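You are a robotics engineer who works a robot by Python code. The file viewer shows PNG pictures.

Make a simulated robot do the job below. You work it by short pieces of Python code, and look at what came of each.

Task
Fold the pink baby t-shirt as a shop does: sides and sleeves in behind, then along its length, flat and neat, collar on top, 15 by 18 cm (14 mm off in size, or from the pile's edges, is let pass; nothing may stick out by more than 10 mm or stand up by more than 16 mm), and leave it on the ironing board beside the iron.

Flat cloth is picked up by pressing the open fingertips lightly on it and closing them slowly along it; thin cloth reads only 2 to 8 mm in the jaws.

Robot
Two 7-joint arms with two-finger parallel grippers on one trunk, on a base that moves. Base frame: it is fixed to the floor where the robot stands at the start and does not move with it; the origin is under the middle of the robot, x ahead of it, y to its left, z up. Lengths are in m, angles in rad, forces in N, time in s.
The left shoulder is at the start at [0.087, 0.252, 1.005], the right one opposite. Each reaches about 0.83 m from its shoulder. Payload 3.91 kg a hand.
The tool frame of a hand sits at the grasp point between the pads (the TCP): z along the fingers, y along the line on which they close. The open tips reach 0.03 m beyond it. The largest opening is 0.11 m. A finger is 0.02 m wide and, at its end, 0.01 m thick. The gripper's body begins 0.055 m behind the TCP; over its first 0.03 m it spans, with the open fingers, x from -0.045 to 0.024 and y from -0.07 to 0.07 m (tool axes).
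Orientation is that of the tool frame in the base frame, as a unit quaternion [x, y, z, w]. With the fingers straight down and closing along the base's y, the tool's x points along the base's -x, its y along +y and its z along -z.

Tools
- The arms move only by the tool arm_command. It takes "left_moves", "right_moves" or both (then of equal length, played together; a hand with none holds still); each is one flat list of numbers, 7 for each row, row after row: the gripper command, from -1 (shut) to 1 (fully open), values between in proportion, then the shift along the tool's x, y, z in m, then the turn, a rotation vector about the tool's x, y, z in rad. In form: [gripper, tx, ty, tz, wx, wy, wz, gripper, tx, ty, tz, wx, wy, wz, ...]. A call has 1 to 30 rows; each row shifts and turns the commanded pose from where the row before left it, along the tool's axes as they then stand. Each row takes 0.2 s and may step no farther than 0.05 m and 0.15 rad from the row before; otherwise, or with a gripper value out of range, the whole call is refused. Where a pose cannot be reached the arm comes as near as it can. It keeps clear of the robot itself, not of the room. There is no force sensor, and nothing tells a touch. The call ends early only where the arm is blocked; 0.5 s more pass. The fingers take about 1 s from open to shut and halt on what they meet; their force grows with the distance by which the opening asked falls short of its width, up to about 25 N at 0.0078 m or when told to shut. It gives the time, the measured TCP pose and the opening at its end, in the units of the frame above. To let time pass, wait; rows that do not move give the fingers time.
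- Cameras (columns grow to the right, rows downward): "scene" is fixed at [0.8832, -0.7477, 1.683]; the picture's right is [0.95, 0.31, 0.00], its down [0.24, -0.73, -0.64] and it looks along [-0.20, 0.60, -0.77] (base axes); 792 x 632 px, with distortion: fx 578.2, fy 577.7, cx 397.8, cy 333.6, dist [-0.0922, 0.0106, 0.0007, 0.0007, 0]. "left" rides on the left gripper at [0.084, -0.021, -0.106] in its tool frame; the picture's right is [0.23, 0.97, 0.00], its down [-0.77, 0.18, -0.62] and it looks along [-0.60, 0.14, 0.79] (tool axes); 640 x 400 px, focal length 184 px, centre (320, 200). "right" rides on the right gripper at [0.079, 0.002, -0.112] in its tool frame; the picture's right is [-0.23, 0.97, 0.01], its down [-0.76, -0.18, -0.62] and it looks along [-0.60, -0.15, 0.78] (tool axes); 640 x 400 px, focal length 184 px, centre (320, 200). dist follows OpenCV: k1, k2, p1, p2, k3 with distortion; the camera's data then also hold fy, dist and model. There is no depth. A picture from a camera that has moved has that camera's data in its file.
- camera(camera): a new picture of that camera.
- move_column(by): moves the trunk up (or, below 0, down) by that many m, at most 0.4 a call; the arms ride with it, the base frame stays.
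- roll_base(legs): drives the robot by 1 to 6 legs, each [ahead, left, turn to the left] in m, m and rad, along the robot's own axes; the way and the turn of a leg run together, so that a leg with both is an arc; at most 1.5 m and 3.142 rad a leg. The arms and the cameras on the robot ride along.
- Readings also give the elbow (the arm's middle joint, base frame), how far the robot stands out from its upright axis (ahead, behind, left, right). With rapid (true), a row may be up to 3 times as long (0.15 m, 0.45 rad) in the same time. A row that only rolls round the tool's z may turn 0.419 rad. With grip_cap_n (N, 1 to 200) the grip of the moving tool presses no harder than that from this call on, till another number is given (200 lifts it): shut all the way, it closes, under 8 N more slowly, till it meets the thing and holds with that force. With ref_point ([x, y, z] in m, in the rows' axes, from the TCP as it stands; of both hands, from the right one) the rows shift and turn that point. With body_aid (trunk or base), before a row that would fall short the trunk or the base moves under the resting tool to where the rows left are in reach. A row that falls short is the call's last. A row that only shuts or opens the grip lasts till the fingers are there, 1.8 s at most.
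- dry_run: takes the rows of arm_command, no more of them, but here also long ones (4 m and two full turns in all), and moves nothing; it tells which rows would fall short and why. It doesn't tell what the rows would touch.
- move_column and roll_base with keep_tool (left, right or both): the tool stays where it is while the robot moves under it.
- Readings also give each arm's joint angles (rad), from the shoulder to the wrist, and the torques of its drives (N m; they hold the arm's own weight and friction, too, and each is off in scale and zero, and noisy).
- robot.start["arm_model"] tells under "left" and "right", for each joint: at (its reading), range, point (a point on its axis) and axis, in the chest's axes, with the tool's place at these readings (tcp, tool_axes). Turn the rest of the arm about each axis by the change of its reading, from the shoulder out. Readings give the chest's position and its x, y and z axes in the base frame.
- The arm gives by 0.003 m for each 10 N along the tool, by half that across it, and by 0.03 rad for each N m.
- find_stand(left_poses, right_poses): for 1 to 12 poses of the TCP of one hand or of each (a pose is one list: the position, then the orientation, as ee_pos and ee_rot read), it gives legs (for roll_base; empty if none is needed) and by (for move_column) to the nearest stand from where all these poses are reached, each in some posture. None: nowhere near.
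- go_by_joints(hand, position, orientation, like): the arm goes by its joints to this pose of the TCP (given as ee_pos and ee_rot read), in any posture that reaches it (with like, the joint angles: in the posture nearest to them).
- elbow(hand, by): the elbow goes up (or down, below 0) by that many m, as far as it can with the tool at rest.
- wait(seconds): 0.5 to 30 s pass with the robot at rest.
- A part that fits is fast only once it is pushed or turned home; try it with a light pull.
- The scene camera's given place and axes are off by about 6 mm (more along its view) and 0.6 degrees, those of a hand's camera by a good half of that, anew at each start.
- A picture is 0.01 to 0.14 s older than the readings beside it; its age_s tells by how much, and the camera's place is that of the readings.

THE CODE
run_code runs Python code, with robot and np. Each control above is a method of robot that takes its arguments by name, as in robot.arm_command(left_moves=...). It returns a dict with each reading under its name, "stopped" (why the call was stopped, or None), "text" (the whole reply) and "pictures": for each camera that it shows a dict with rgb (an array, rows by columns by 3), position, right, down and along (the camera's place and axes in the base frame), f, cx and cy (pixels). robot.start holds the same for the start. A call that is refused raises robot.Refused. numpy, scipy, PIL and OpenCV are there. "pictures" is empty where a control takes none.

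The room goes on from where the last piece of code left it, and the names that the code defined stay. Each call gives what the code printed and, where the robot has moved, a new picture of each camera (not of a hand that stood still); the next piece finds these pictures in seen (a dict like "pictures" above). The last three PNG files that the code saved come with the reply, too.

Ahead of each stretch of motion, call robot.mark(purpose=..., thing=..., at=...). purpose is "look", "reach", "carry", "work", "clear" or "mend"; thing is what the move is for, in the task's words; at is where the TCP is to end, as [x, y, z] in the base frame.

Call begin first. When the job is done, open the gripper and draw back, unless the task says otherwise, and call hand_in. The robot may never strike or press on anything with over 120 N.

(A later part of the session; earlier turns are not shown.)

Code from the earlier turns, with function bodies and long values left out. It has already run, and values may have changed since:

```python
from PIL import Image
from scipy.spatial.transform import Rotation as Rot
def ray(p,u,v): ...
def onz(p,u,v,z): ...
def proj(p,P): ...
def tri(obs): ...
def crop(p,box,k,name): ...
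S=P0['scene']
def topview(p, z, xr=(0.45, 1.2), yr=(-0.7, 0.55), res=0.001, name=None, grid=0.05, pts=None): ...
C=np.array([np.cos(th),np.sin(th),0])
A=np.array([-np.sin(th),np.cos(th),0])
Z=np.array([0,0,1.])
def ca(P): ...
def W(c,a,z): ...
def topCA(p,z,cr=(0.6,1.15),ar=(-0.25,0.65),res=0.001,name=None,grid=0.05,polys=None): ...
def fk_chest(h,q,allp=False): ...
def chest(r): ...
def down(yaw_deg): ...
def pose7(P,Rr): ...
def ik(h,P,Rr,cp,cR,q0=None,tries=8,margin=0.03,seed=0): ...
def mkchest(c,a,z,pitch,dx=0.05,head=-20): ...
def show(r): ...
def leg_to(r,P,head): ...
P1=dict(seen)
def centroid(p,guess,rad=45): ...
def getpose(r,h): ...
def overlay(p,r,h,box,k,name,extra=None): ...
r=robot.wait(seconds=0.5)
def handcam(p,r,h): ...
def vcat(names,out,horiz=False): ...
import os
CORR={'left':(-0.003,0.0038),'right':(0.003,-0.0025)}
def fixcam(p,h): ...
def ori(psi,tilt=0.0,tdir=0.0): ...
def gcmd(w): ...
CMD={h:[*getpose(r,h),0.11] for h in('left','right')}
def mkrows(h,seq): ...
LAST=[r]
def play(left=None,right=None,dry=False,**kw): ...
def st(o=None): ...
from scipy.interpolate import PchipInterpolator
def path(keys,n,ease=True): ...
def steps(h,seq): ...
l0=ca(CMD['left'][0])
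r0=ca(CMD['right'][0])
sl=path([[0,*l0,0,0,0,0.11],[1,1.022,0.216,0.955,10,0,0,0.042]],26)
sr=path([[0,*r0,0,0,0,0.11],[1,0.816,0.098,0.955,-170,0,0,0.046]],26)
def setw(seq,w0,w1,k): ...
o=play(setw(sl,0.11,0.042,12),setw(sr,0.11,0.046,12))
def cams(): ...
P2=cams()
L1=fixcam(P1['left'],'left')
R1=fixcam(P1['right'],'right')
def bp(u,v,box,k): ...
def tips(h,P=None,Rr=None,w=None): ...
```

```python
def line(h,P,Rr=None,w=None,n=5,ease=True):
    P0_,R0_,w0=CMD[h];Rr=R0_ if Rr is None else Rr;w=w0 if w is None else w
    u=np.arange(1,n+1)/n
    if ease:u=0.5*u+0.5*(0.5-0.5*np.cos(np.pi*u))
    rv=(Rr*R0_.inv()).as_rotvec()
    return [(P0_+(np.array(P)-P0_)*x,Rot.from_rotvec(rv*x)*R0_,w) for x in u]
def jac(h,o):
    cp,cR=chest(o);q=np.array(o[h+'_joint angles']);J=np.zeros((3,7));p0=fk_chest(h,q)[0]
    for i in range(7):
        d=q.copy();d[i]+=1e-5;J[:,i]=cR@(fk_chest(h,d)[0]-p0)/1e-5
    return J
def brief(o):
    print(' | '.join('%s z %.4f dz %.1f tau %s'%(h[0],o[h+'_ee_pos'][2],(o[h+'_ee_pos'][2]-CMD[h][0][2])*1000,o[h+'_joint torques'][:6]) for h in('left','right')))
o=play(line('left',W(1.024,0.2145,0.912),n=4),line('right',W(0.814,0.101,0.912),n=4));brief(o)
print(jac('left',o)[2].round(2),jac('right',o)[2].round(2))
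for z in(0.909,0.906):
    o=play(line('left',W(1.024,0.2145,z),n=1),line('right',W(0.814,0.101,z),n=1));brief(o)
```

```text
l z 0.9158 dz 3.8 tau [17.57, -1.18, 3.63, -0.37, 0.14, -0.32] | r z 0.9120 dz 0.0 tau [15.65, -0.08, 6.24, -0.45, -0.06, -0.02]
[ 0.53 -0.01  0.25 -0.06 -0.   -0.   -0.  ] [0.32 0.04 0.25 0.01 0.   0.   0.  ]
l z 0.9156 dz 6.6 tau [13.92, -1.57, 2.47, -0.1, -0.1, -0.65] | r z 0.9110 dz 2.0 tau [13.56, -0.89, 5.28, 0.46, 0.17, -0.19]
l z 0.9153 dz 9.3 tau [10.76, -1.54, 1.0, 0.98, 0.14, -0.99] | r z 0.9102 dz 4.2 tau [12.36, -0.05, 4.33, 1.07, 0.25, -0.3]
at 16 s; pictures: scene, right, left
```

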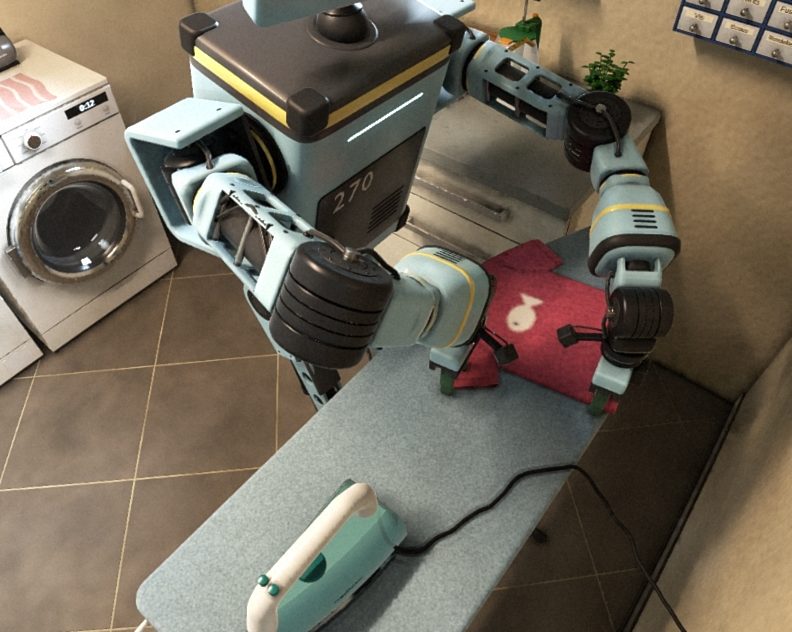

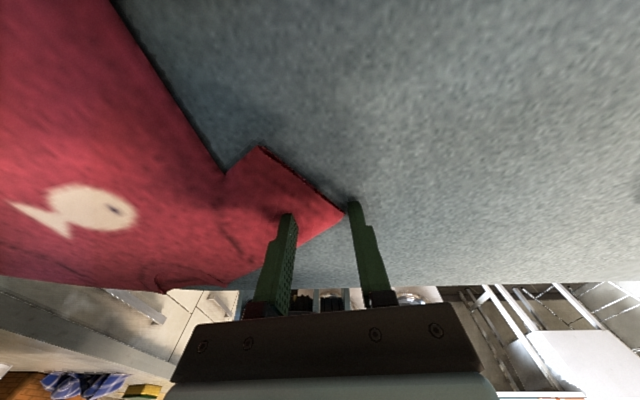

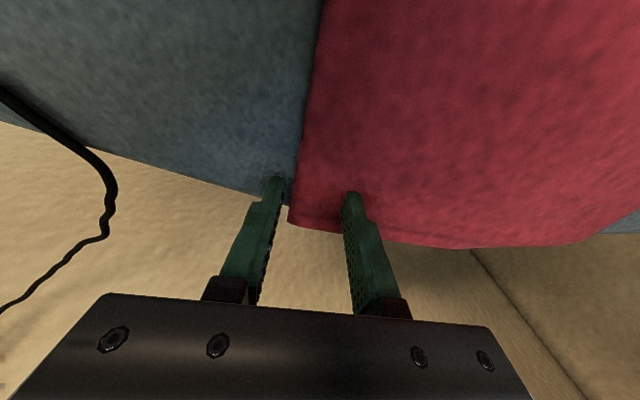

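```python
o=play(line('left',W(1.024,0.2145,0.9135),n=1),line('right',W(0.814,0.101,0.909),n=1));brief(o);st()
P3=cams()
for h in('left','right'):
    P,Rr=getpose(o,h);print(h,Rr.inv().apply(P3[h]['position']-P))
crop(P3['left'],(240,150,400,250),6,'a1.png');crop(P3['right'],(240,160,400,260),6,'a2.png');vcat(['a1.png','a2.png'],'a.png');os.remove('a1.png');os.remove('a2.png')
```

```text
l z 0.9157 dz 2.2 tau [19.5, -0.75, 4.38, -0.01, 0.06, -0.23] | r z 0.9104 dz 1.4 tau [14.99, -0.17, 5.91, 0.65, -0.02, 0.14]
left ca [1.0236 0.2137 0.9157] err mm [-0.4 -0.8  2.2] rot err [ 0.3 -0.1  0. ] w 0.0418 
   q [1.778, 0.035, -1.943, 0.997, -1.407, 1.239, -2.019] tau [19.5, -0.75, 4.38, -0.01, 0.06, -0.23, 0.12] elb [0.8296 0.4318 1.203 ]
right ca [0.8137 0.1012 0.9104] err mm [-0.3  0.2  1.4] rot err [ 0.3 -0.  -0.1] w 0.0458 
   q [2.051, 0.354, -2.25, 2.077, -1.676, 0.939, 1.508] tau [14.99, -0.17, 5.91, 0.65, -0.02, 0.14, 0.01] elb [ 0.8121 -0.1491  1.2829]
t 16.3 chest [0.4767 0.197  1.2345]
left [ 0.07928761 -0.01487596 -0.07823993]
right [ 0.10489505  0.0234673  -0.0879217 ]
at 16 s; pictures: scene, a.png
```

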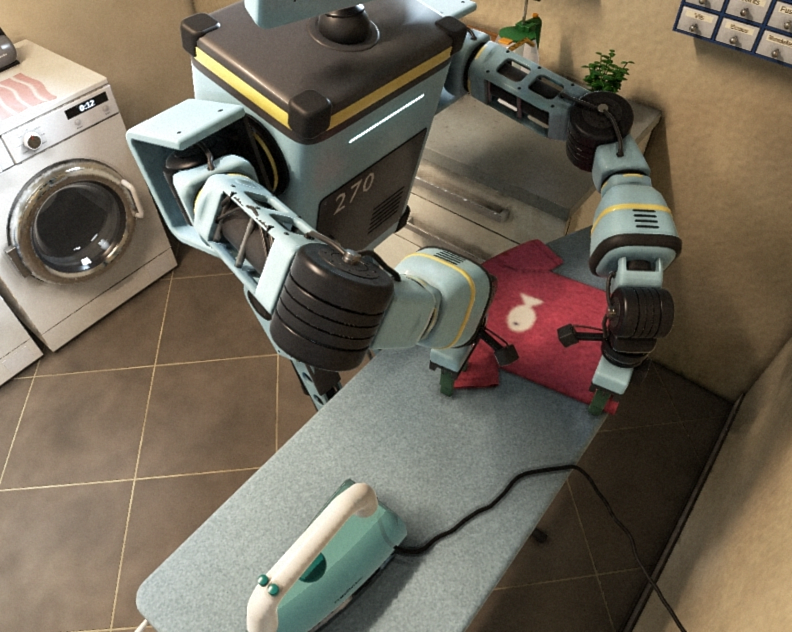

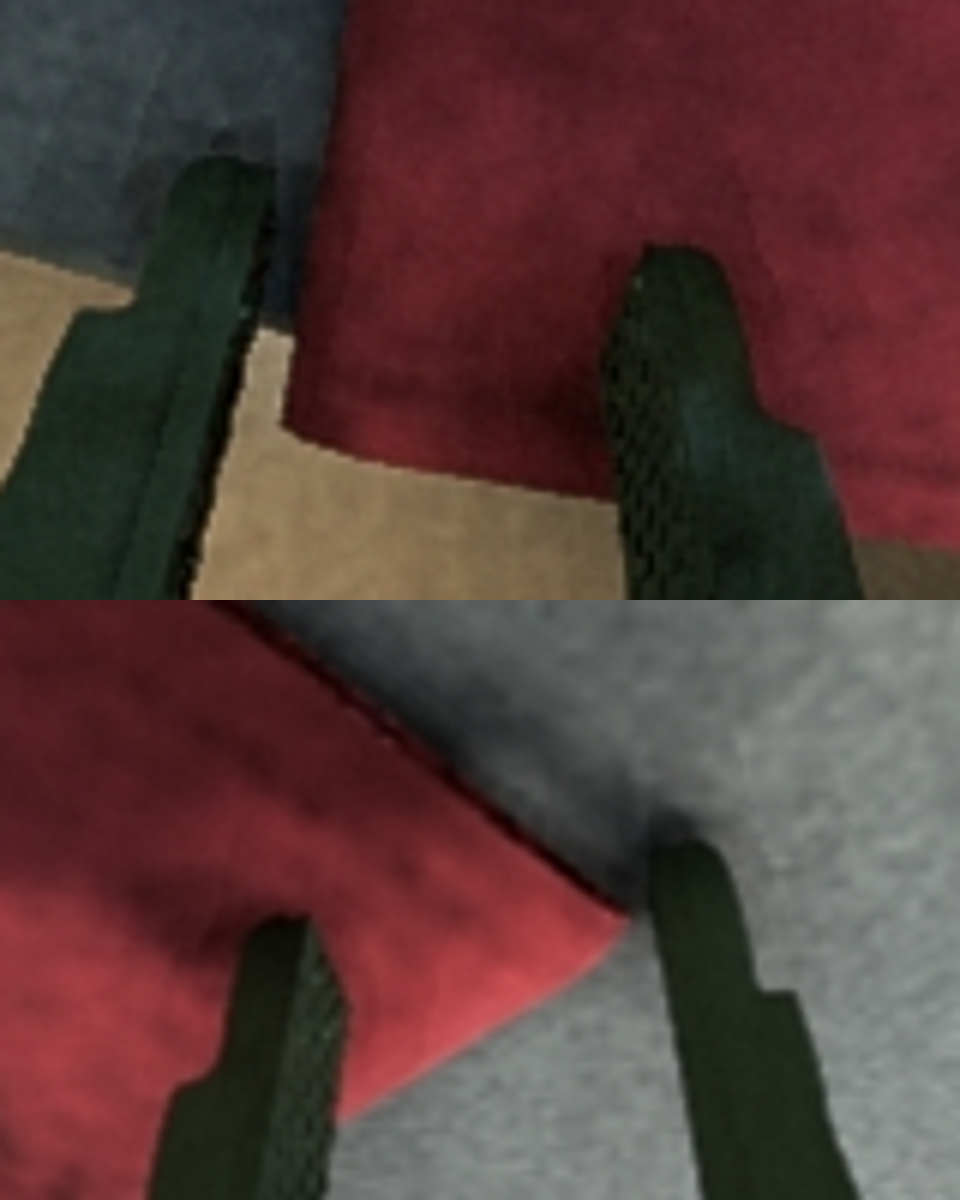

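```python
def dirv(deg): return np.cos(np.radians(deg))*C+np.sin(np.radians(deg))*A
def closing(h,w1,d,n,frac=1.0,dz=0.0):
    P,Rr,w0=CMD[h]
    return [(P+d*frac*(w0-(w0+(w1-w0)*u))/2+Z*dz*u,Rr,w0+(w1-w0)*u) for u in np.arange(1,n+1)/n]
robot.mark(purpose='reach',thing='pink baby t-shirt (pinch sleeve and hem corner)',at=list(W(0.811,0.12,0.909)))
o=play(closing('left',0.022,dirv(100),5),closing('right',0.024,dirv(100),5));brief(o);st()
def closeup(name='a.png',box=(230,150,410,260),k=5):
    Pc=cams()
    ims=[Image.fromarray(Pc[h]['rgb']).crop(box).resize(((box[2]-box[0])*k,(box[3]-box[1])*k),Image.BICUBIC) for h in('left','right')]
    I=Image.new('RGB',(ims[0].size[0],ims[0].size[1]*2));I.paste(ims[0],(0,0));I.paste(ims[1],(0,ims[0].size[1]))
    I.point(lambda v:255*(v/255)**0.7).save(name);return Pc
Pc=closeup()
```

```text
l z 0.9162 dz 2.7 tau [18.61, 0.1, 3.76, 0.35, -0.03, 0.41] | r z 0.9107 dz 1.7 tau [13.67, -0.95, 5.96, 0.37, 0.15, -0.41]
left ca [1.0222 0.2219 0.9162] err mm [-0.1 -2.5  2.7] rot err [-0.2 -0.2  0. ] w 0.0207 
   q [1.782, 0.072, -1.944, 1.045, -1.415, 1.22, -2.009] tau [18.61, 0.1, 3.76, 0.35, -0.03, 0.41, 0.02] elb [0.8295 0.4434 1.2049]
right ca [0.8116 0.1112 0.9107] err mm [-0.5 -0.6  1.7] rot err [ 0.2 -0.4 -0.1] w 0.0222 
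   q [2.04, 0.323, -2.238, 2.066, -1.679, 0.948, 1.534] tau [13.67, -0.95, 5.96, 0.37, 0.15, -0.41, 0.08] elb [ 0.8146 -0.1386  1.2821]
t 17.6 chest [0.4761 0.1963 1.2351]
at 18 s; pictures: scene, right, left, a.png
```

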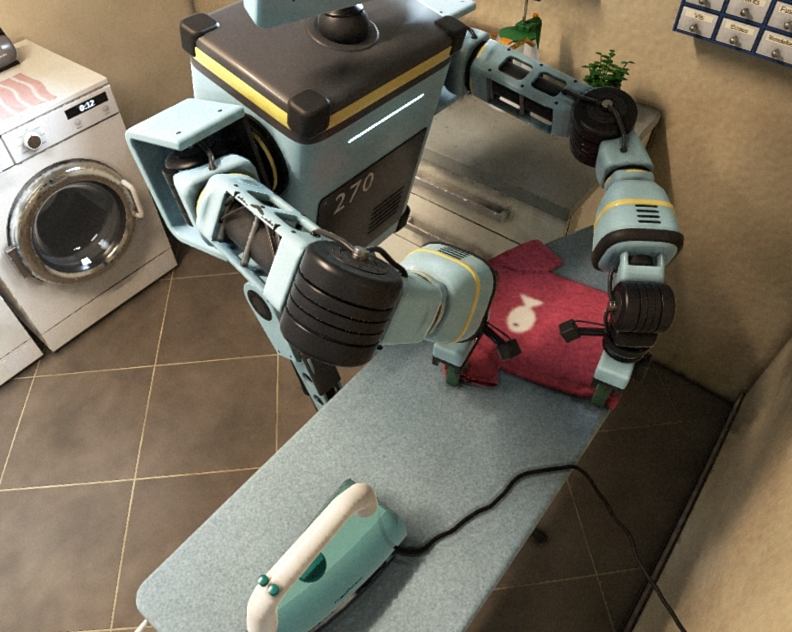

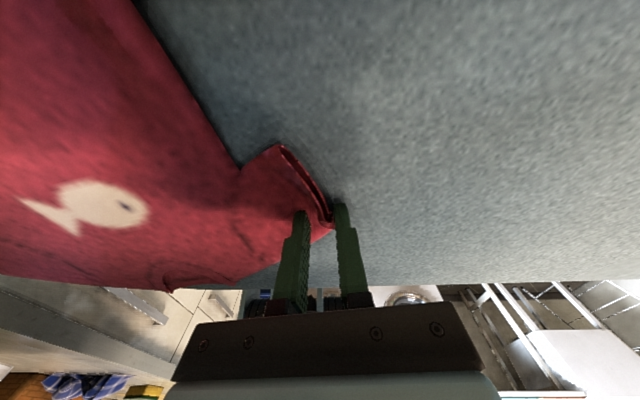

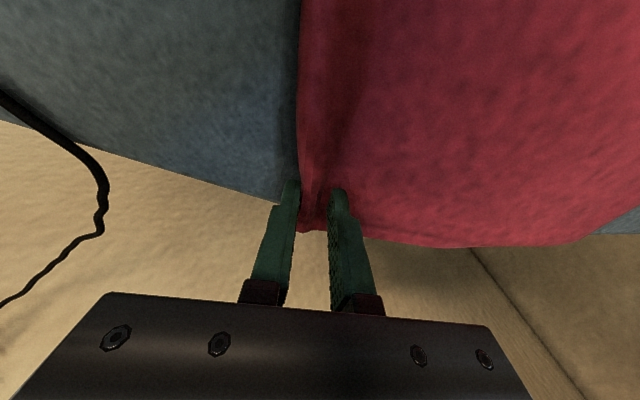

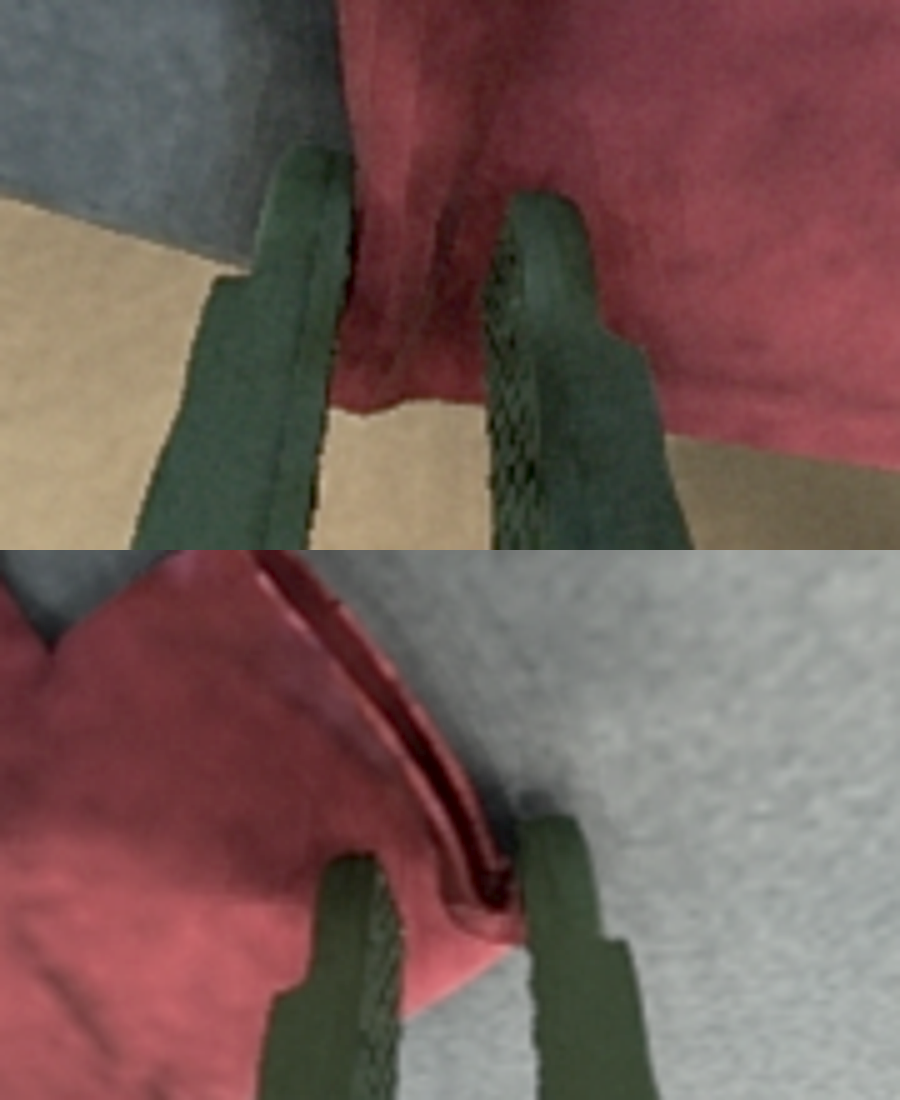

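```python
a_=closing('left',0.004,dirv(100),4);b_=closing('right',0.005,dirv(100),4)
a_+=[(a_[-1][0],a_[-1][1],0.0)];b_+=[(b_[-1][0],b_[-1][1],0.0)]
o=play(a_,b_);brief(o);st()
Pc=closeup()
```

```text
l z 0.9162 dz 2.7 tau [17.98, 0.06, 3.76, 0.23, -0.12, 0.5] | r z 0.9109 dz 1.9 tau [14.65, -0.05, 5.87, 0.3, 0.06, -0.32]
left ca [1.0203 0.2313 0.9162] err mm [-0.4 -1.9  2.7] rot err [-0.2 -0.2 -0.1] w 0.0044 
   q [1.787, 0.099, -1.946, 1.079, -1.421, 1.216, -2.005] tau [17.98, 0.06, 3.76, 0.23, -0.12, 0.5, 0.05] elb [0.83   0.4532 1.207 ]
right ca [0.8099 0.1215 0.9109] err mm [-0.6  0.3  1.9] rot err [ 0.1 -0.2 -0.1] w 0.0033 
   q [2.033, 0.295, -2.224, 2.053, -1.669, 0.956, 1.548] tau [14.65, -0.05, 5.87, 0.3, 0.06, -0.32, 0.06] elb [ 0.8169 -0.1303  1.2799]
t 23.8 chest [0.4759 0.1966 1.235 ]
at 24 s; pictures: scene, right, left, a.png
```

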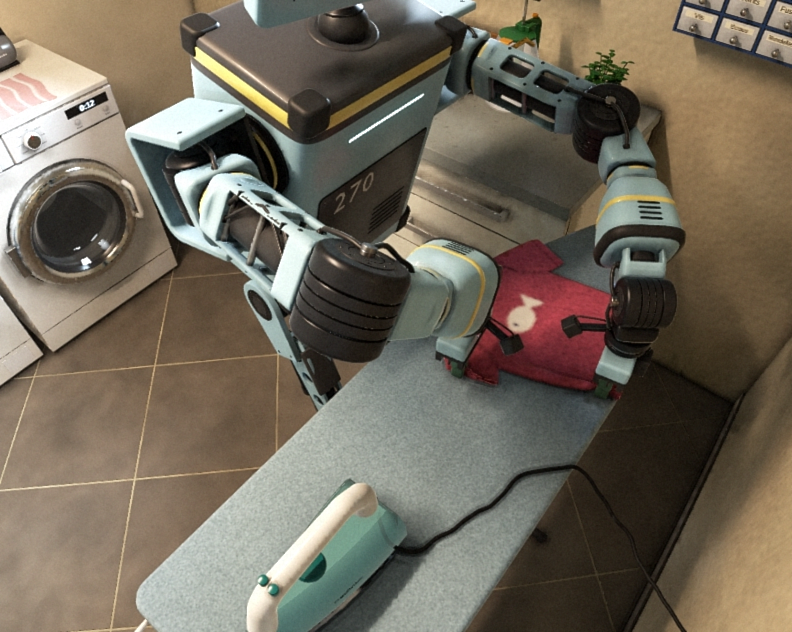

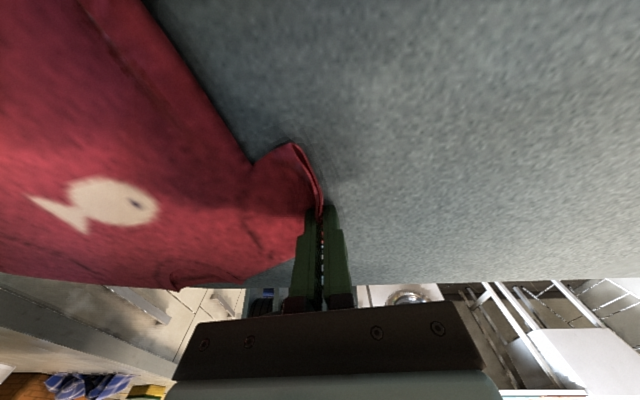

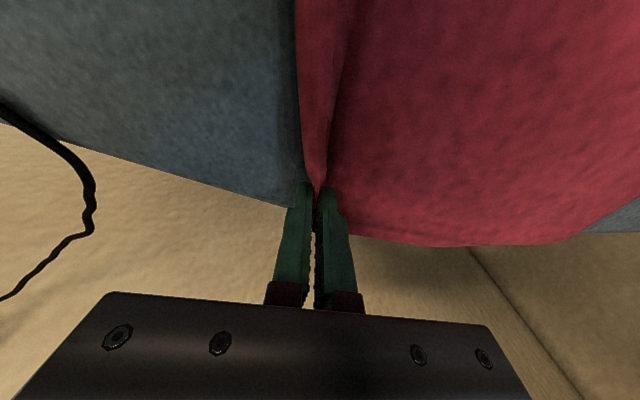

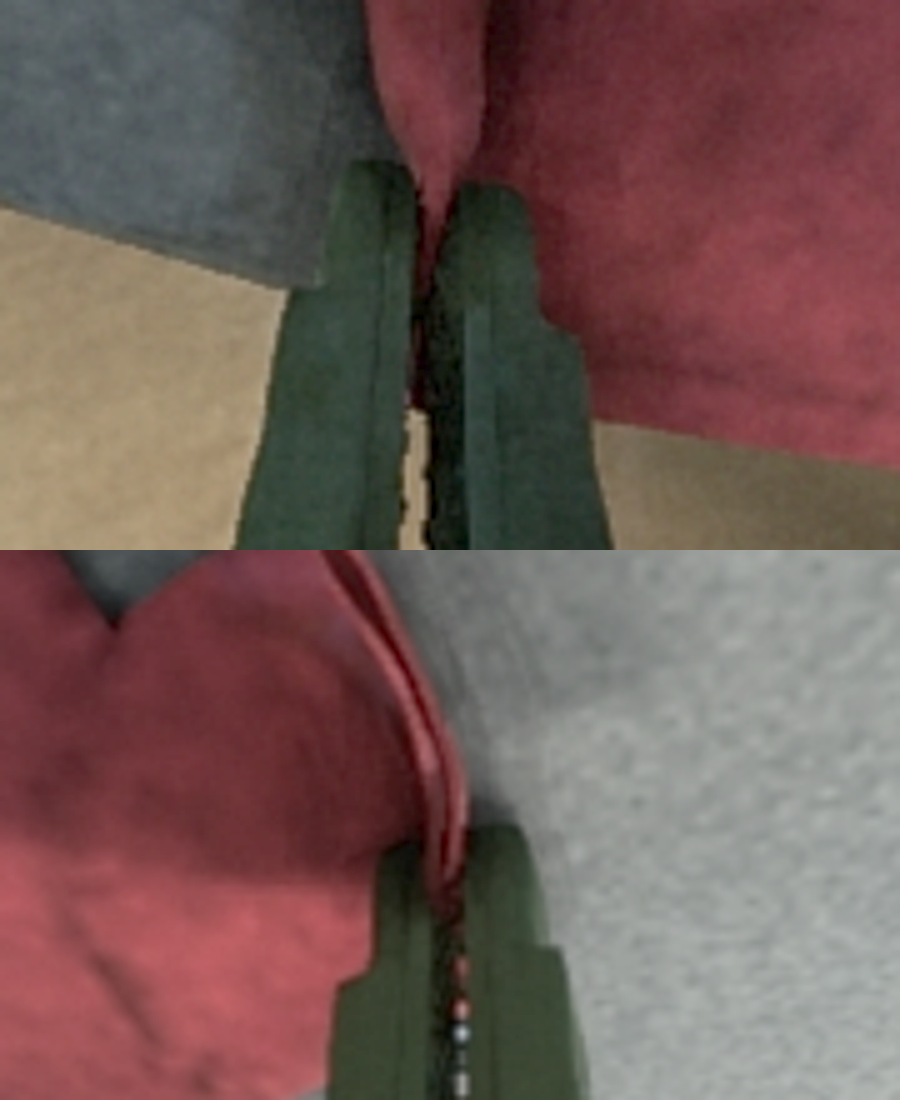

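```python
print('wall',ca(onz(S,740,403,0.0)),ca(onz(S,650,590,0.0)))
DS,DW=0.225,0.0726
def tcp_from_tip(tip,Rr): return np.array(tip)-Rr.apply([0,0,0.03])
def pair(keys,n,ease=True):
    # keys: u, left tip c,a,z, phi, wpitch, tilt
    K=np.array(keys,float);f=PchipInterpolator(K[:,0],K[:,1:],axis=0)
    u=np.arange(1,n+1)/n
    if ease:u=0.4*u+0.6*(0.5-0.5*np.cos(np.pi*u))
    sl=[];sr=[]
    for c,a,z,phi,wp,tl in f(u):
        w3=dirv(phi+90)*np.cos(np.radians(wp))-Z*np.sin(np.radians(wp))
        tL=W(c,a,z);tR=tL-DS*dirv(phi)-DW*w3
        RL=ori(phi,tl,0);RR=ori(phi-180,tl,0)
        sl.append((tcp_from_tip(tL,RL),RL,0.0));sr.append((tcp_from_tip(tR,RR),RR,0.0))
    return sl,sr
sl,sr=pair([[0,1.0205,0.2325,0.885,10,0,0],[0.15,1.016,0.262,0.935,10,45,0],[0.35,1.01,0.305,1.05,14,72,0],[0.62,1.01,0.345,1.195,35,88,12],[1,1.035,0.365,1.225,90,90,28]],30)
print(steps('left',sl),steps('right',sr))
for i in(0,3,8,15,22,29):print(ca(sl[i][0]),ca(sr[i][0]))
o_=play(sl,sr,dry=True)
```

```text
wall [1.3734 1.1903 0.    ] [1.3705 0.3922 0.    ]
(np.float64(0.0305), np.float64(0.095)) (np.float64(0.0304), np.float64(0.095))
[1.0201 0.2353 0.9186] [0.811  0.1251 0.9256]
[1.0181 0.2478 0.938 ] [0.8078 0.1451 0.9711]
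[1.0125 0.2828 1.0151] [0.7986 0.2042 1.0782]
[1.0058 0.337  1.2   ] [0.8088 0.2281 1.2724]
[1.0083 0.3599 1.2464] [0.9011 0.1621 1.319 ]
[1.0209 0.365  1.2515] [1.0209 0.14   1.3241]
every row is in reach
at 24 s; pictures: scene
```

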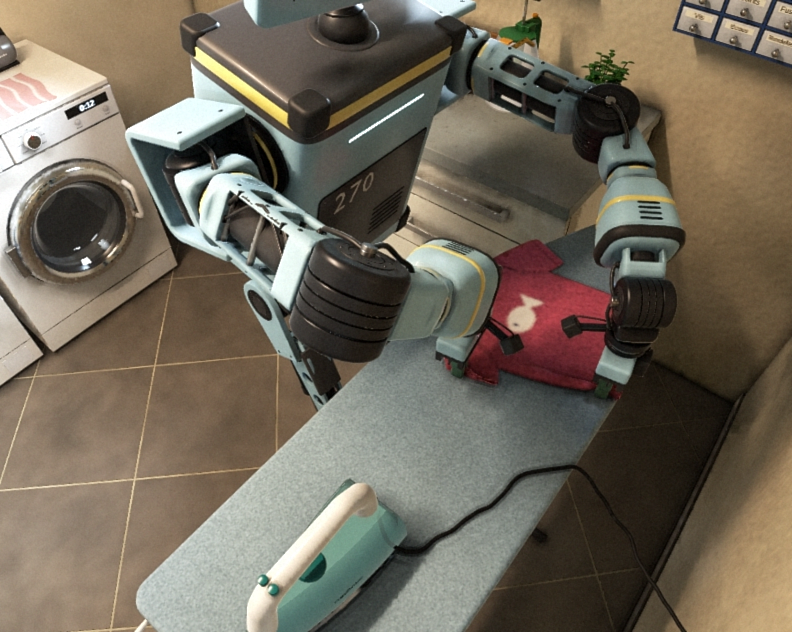

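```python
robot.mark(purpose='work',thing='pink baby t-shirt (turn it over onto its front)',at=list(sr[-1][0]))
o=play(sl[:11],sr[:11]);st()
```

```text
left ca [1.0093 0.3001 1.0651] err mm [-0.9 -0.1 -0.2] rot err [-0.1 -0.1  0. ] w 0.0044 
   q [2.068, 0.347, -1.871, 1.37, -1.304, 1.407, -1.943] tau [21.61, -1.22, 6.73, -1.5, 0.07, 0.12, -0.02] elb [0.8133 0.5346 1.2971]
right ca [0.7964 0.225  1.1337] err mm [-0.5  0.8  0.3] rot err [ 0.1 -0.1  0.1] w 0.0033 
   q [2.356, 0.15, -1.782, 1.902, -1.103, 1.304, 1.398] tau [14.78, 3.02, 7.57, -2.92, -0.05, -0.1, -0.03] elb [ 0.7876 -0.0762  1.391 ]
t 26.5 chest [0.4771 0.1972 1.2341]
at 26 s; pictures: scene, right, left
```

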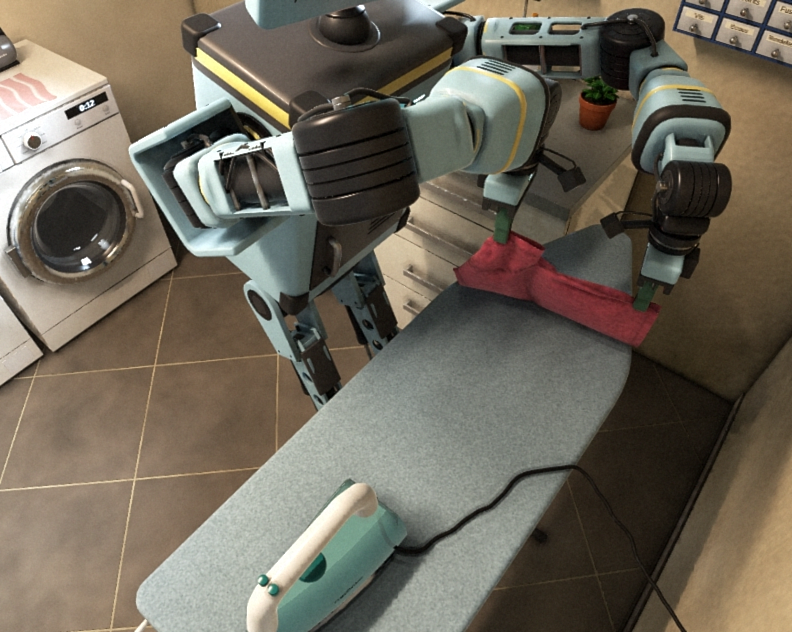

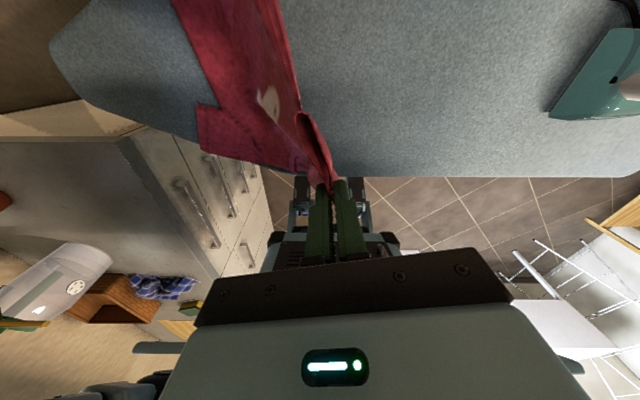

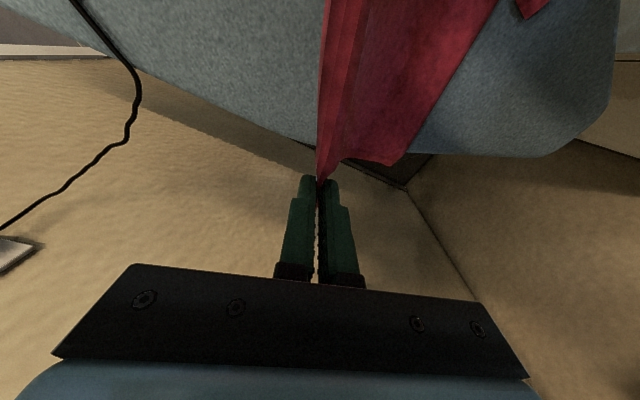

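```python
o=play(sl[11:],sr[11:]);st()
Pc=cams();crop(Pc['scene'],(450,100,792,500),3,'a.png')
```

```text
left ca [1.0214 0.3647 1.2518] err mm [ 0.4 -0.3  0.3] rot err [-0.1  0.   0. ] w 0.0044 
   q [2.485, 0.569, -1.92, 1.635, -1.442, 1.307, -0.545] tau [16.86, -2.57, 6.66, -2.99, -0.3, -0.19, 0.04] elb [0.7383 0.6039 1.4019]
right ca [1.0205 0.1404 1.3244] err mm [-0.4  0.4  0.3] rot err [ 0.   0.1 -0.2] w 0.0033 
   q [2.398, 0.253, -1.613, 1.304, -1.489, 1.573, -0.52] tau [17.83, 2.22, 6.34, -2.46, -0.58, -0.34, 0.05] elb [ 0.7743 -0.1098  1.406 ]
t 31.5 chest [0.4774 0.1972 1.2344]
at 32 s; pictures: scene, right, left, a.png
```

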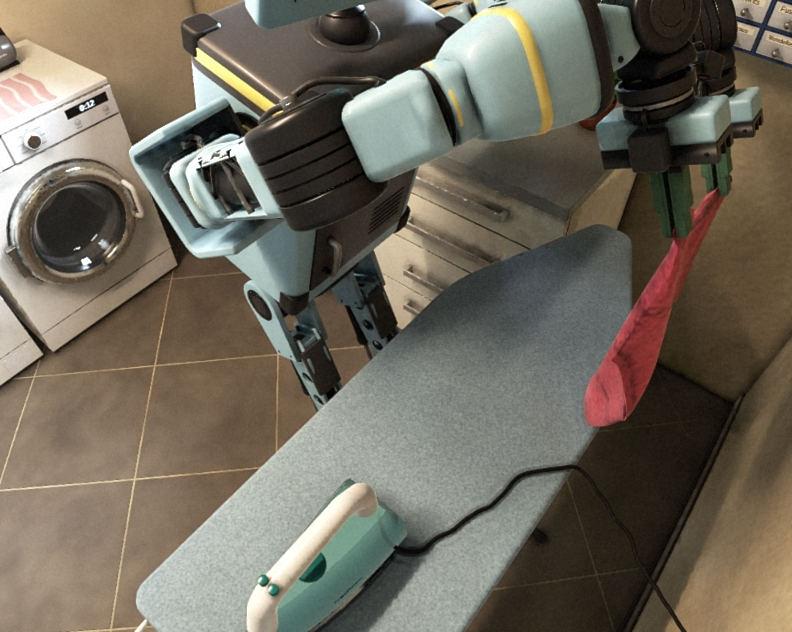

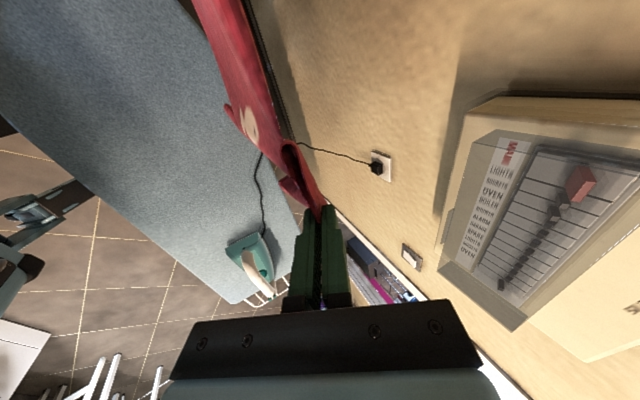

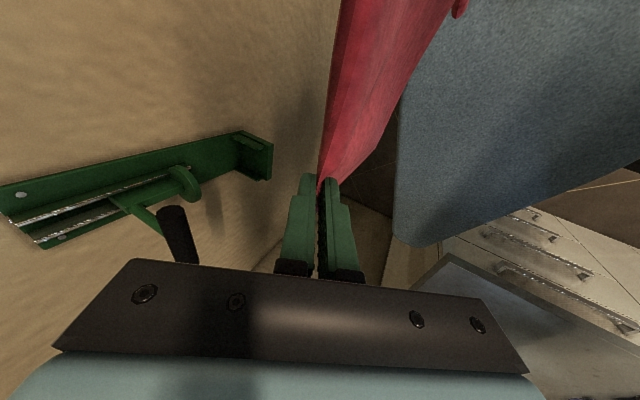

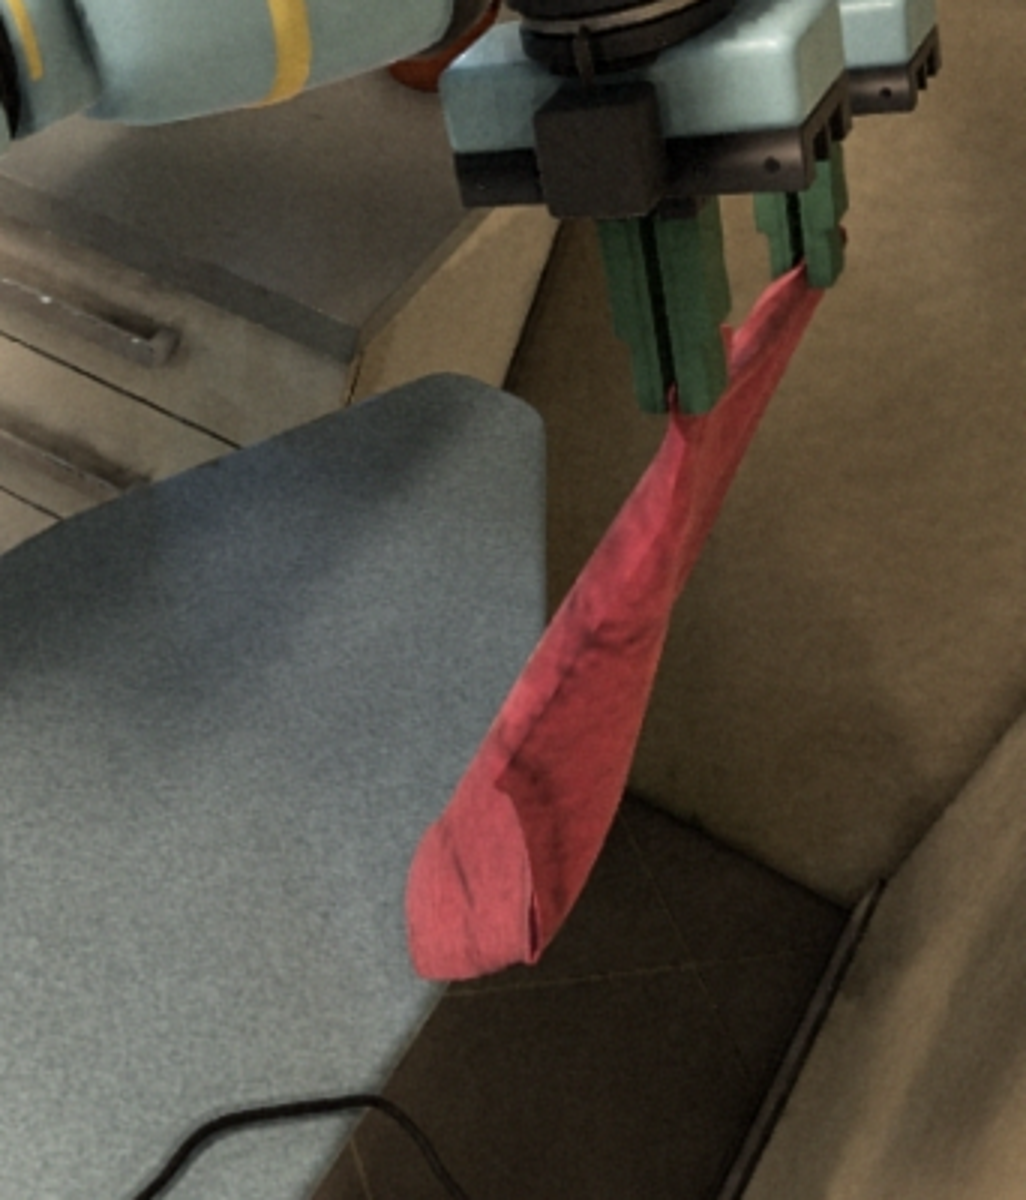

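```python
def gam(name,g=0.7): Image.open(name).convert('RGB').point(lambda v:255*(v/255)**g).save(name)
crop(Pc['scene'],(570,290,690,440),7,'a.png')
crop(Pc['right'],(180,0,360,230),5,'b.png');gam('b.png')
crop(Pc['left'],(300,0,500,200),5,'c.png');gam('c.png')
for z in(0.88,0.9,0.92,0.95,1.0,1.05): print(z,[ca(onz(Pc['scene'],u,v,z)) for u,v in((592,425),(628,419),(616,362),(586,395))])
```

```text
0.88 [array([1.0388, 0.1634, 0.88  ]), array([1.081 , 0.2102, 0.88  ]), array([1.0152, 0.3058, 0.88  ]), array([1.0045, 0.21  , 0.88  ])]
0.9 [array([1.0399, 0.1494, 0.9   ]), array([1.0811, 0.195 , 0.9   ]), array([1.0169, 0.2882, 0.9   ]), array([1.0065, 0.1948, 0.9   ])]
0.92 [array([1.0411, 0.1353, 0.92  ]), array([1.0812, 0.1798, 0.92  ]), array([1.0187, 0.2706, 0.92  ]), array([1.0085, 0.1795, 0.92  ])]
0.95 [array([1.0429, 0.1143, 0.95  ]), array([1.0814, 0.157 , 0.95  ]), array([1.0213, 0.2442, 0.95  ]), array([1.0115, 0.1567, 0.95  ])]
1.0 [array([1.0458, 0.0792, 1.    ]), array([1.0817, 0.1189, 1.    ]), array([1.0257, 0.2002, 1.    ]), array([1.0166, 0.1187, 1.    ])]
1.05 [array([1.0487, 0.044 , 1.05  ]), array([1.082 , 0.0809, 1.05  ]), array([1.0301, 0.1563, 1.05  ]), array([1.0217, 0.0807, 1.05  ])]
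at 32 s; pictures: a.png, b.png, c.png
```

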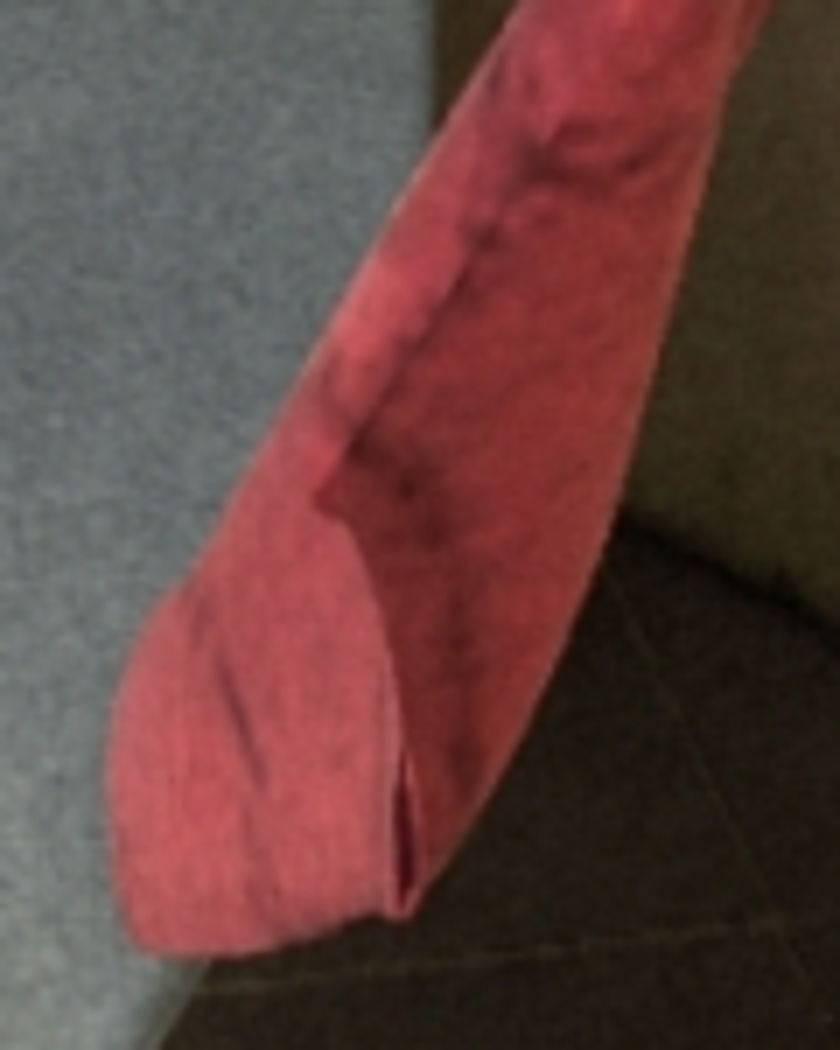

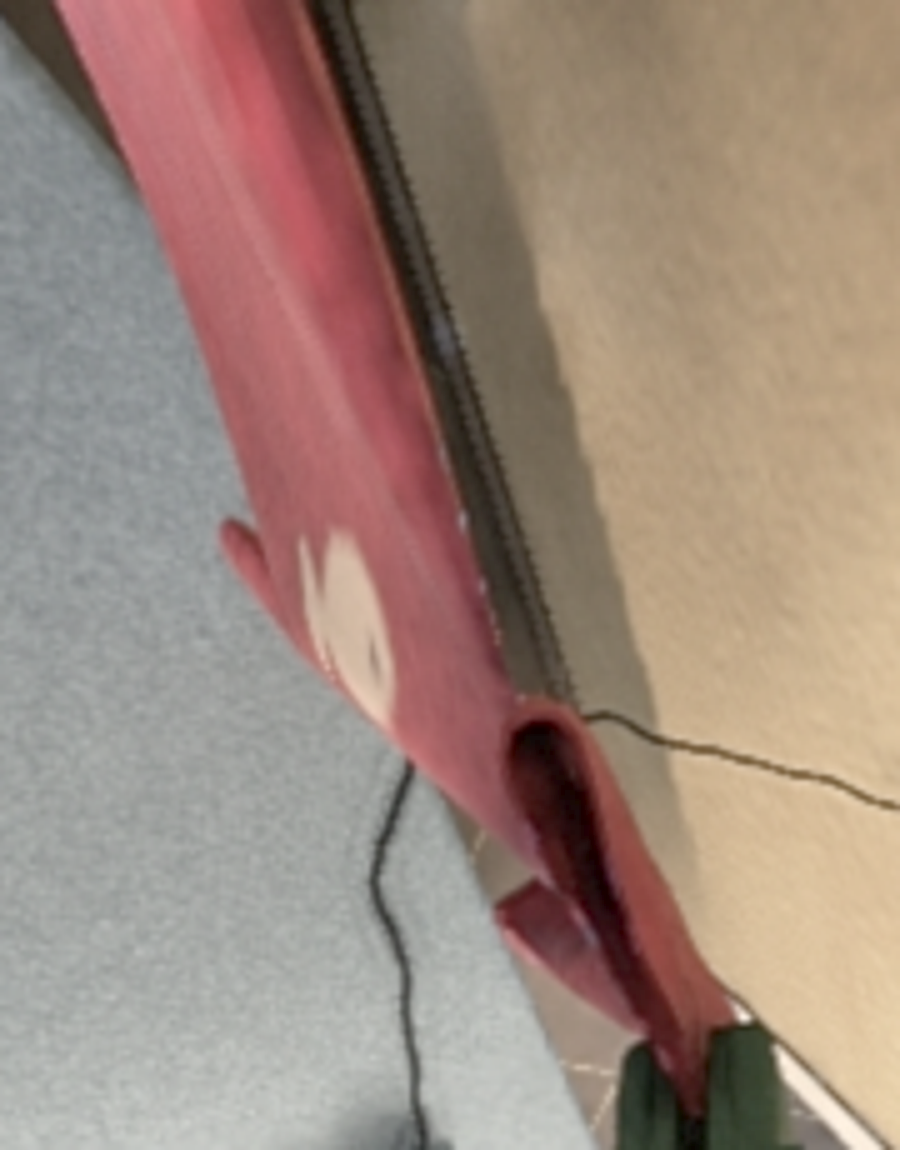

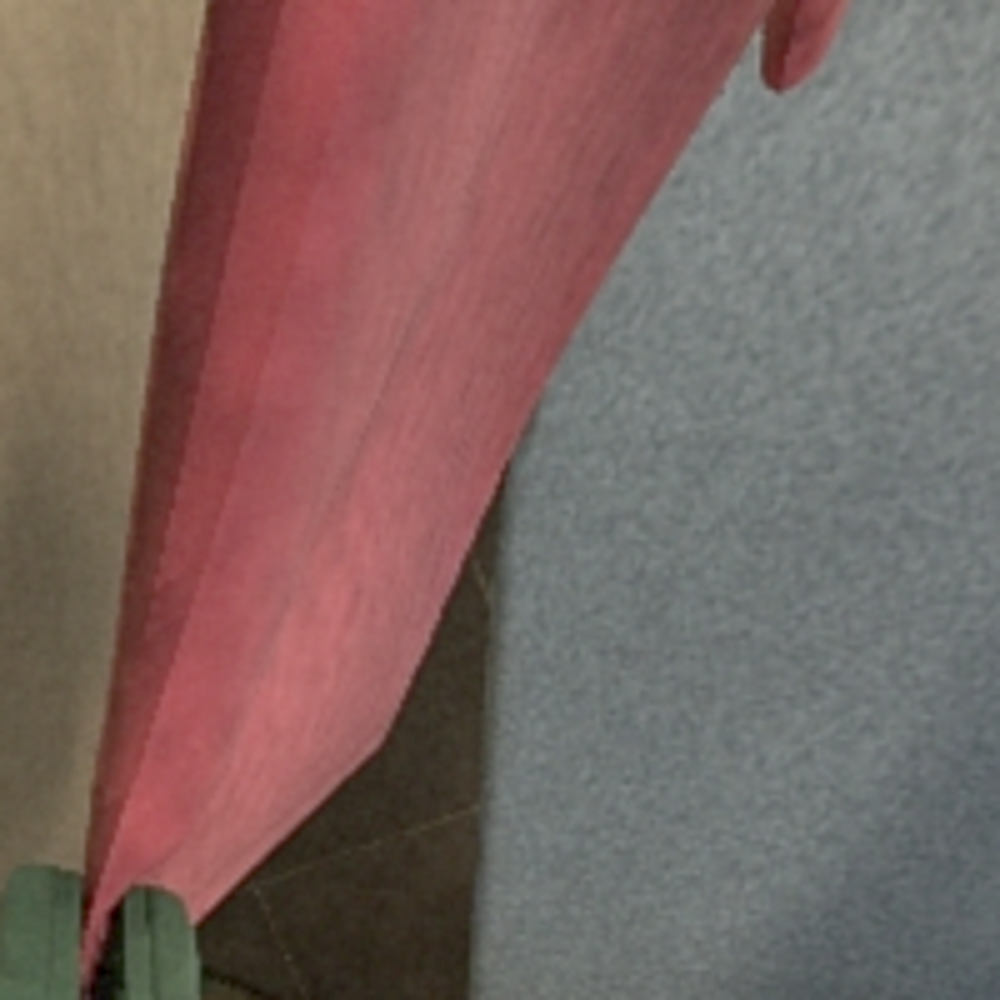

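```python
ZS=0.881
WL,WR=-0.101,-0.1736
def cat(wt,c0,a):
    out=[]
    for we in(WL,WR):
        l=wt-we;out+=[c0+wt-a*np.arcsinh(l/a),ZS+0.003+np.hypot(a,l)-a]
    return out
def two(keys,n,ease=True):
    # u, cL,zL,cR,zR,aL,aR,tiltL,tiltR
    K=np.array(keys,float);f=PchipInterpolator(K[:,0],K[:,1:],axis=0)
    u=np.arange(1,n+1)/n
    if ease:u=0.5*u+0.5*(0.5-0.5*np.cos(np.pi*u))
    sl=[];sr=[]
    for cL,zL,cR,zR,aL,aR,tL,tR in f(u):
        RL=ori(90,tL,0);RR=ori(-90,tR,0)
        sl.append((tcp_from_tip(W(cL,aL,zL),RL),RL,0.0));sr.append((tcp_from_tip(W(cR,aR,zR),RR),RR,0.0))
    return sl,sr
keys=[[0,1.035,1.225,1.035,1.2976,0.365,0.14,28,28],[0.12,1.085,1.205,1.085,1.2776,0.365,0.14,28,28],[0.24,1.075,1.16,1.075,1.2326,0.365,0.14,28,28]]
for u,wt,c0,a in((0.5,0.18,0.86,0.03),(0.75,0.10,0.85,0.045),(1,0.01,0.84,0.06)):
    keys.append([u,*cat(wt,c0,a),0.365,0.14,28,28])
print(np.round(keys,3))
sl,sr=two(keys,28);print(steps('left',sl),steps('right',sr))
o_=play(sl,sr,dry=True)
if 'every row' in o_['text']:
    robot.mark(purpose='work',thing='pink baby t-shirt (lay it front down on the board)',at=list(sr[-1][0]))
    o=play(sl,sr);st()
    Pc=cams();topCA(Pc['scene'],0.879,cr=(0.62,1.12),ar=(-0.08,0.52),res=0.0005,name='a.png')
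```

```text
[[ 0.     1.035  1.225  1.035  1.298  0.365  0.14  28.    28.   ]
 [ 0.12   1.085  1.205  1.085  1.278  0.365  0.14  28.    28.   ]
 [ 0.24   1.075  1.16   1.075  1.233  0.365  0.14  28.    28.   ]
 [ 0.5    0.952  1.137  0.945  1.209  0.365  0.14  28.    28.   ]
 [ 0.75   0.851  1.045  0.837  1.116  0.365  0.14  28.    28.   ]
 [ 1.     0.768  0.95   0.74   1.017  0.365  0.14  28.    28.   ]]
(np.float64(0.0263), np.float64(0.0)) (np.float64(0.0279), np.float64(0.0))
left hand would fall short: row 21, 22, 23, 24, 25, 26, 27, 28 (row 21: joint 4 at its end (1 is at the shoulder); short by 0.012 m and 0.0 rad; the last pose is in reach with the trunk moved by -0.4 m; with body_aid the robot looks for a place from which the rows are in reach)
right hand would fall short: row 26, 27, 28 (row 26: joint 4 at its end (1 is at the shoulder); short by 0.011 m and 0.0 rad; no clear posture reaches the last pose from here; it does with the base -0.1 m ahead and 0.0 to the left; it does with the tool turned by [0.087, 0.244, 0.0] rad about the base axes; with body_aid the robot looks for a place from which the rows are in reach)
at 33 s; pictures: scene
```

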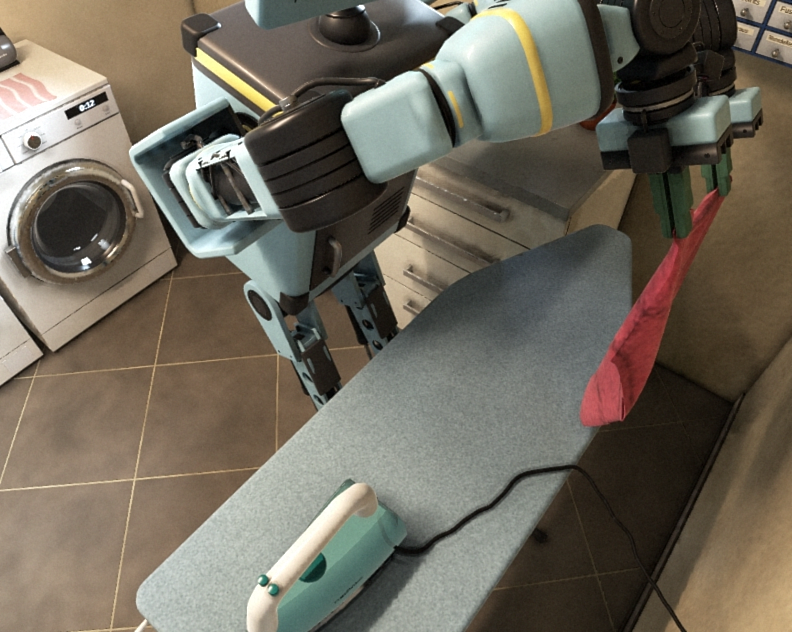

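```python
q=np.array(o['left_joint angles']);q[3]=2.513;ps=fk_chest('left',q,True)[2];print('min reach',np.linalg.norm(ps[5]-ps[1]))
keys=[[0,1.035,1.225,1.035,1.2976,0.365,0.14,28,28],[0.12,1.085,1.205,1.085,1.2776,0.365,0.14,28,28],[0.24,1.075,1.16,1.075,1.2326,0.365,0.14,26,26]]
for u,wt,c0,a,tl in((0.5,0.18,0.865,0.03,14),(0.75,0.10,0.855,0.045,3),(1,0.01,0.847,0.06,0)):
    keys.append([u,*cat(wt,c0,a),0.365,0.14,tl,tl])
sl,sr=two(keys,28);print(steps('left',sl),steps('right',sr))
o_=play(sl,sr,dry=True)
if 'every row' in o_['text']:
    robot.mark(purpose='work',thing='pink baby t-shirt (lay it front down on the board)',at=list(sr[-1][0]))
    o=play(sl,sr);st()
    Pc=cams();topCA(Pc['scene'],0.879,cr=(0.62,1.12),ar=(-0.08,0.52),res=0.0005,name='a.png')
```

```text
min reach 0.2560569574185682
(np.float64(0.0252), np.float64(0.042)) (np.float64(0.0261), np.float64(0.042))
every row is in reach
left ca [0.7741 0.365  0.9806] err mm [-0.5 -0.   0.4] rot err [ 0.   0.  -0.1] w 0.0033 
   q [2.157, 0.7, -2.159, 2.375, -1.656, 1.134, 0.049] tau [13.15, -1.99, 5.5, 1.25, 0.03, -0.01, 0.09] elb [0.7589 0.6434 1.3031]
right ca [0.7461 0.1408 1.0478] err mm [-0.7  0.8  0.6] rot err [-0.  -0.2 -0.1] w 0.0033 
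   q [2.077, 0.387, -1.768, 2.297, -1.461, 1.344, 0.3] tau [14.15, 1.07, 7.29, -1.67, 0.16, -0.05, -0.03] elb [ 0.8056 -0.1547  1.3039]
t 39.5 chest [0.4766 0.1971 1.2352]
at 40 s; pictures: scene, right, left, a.png
```

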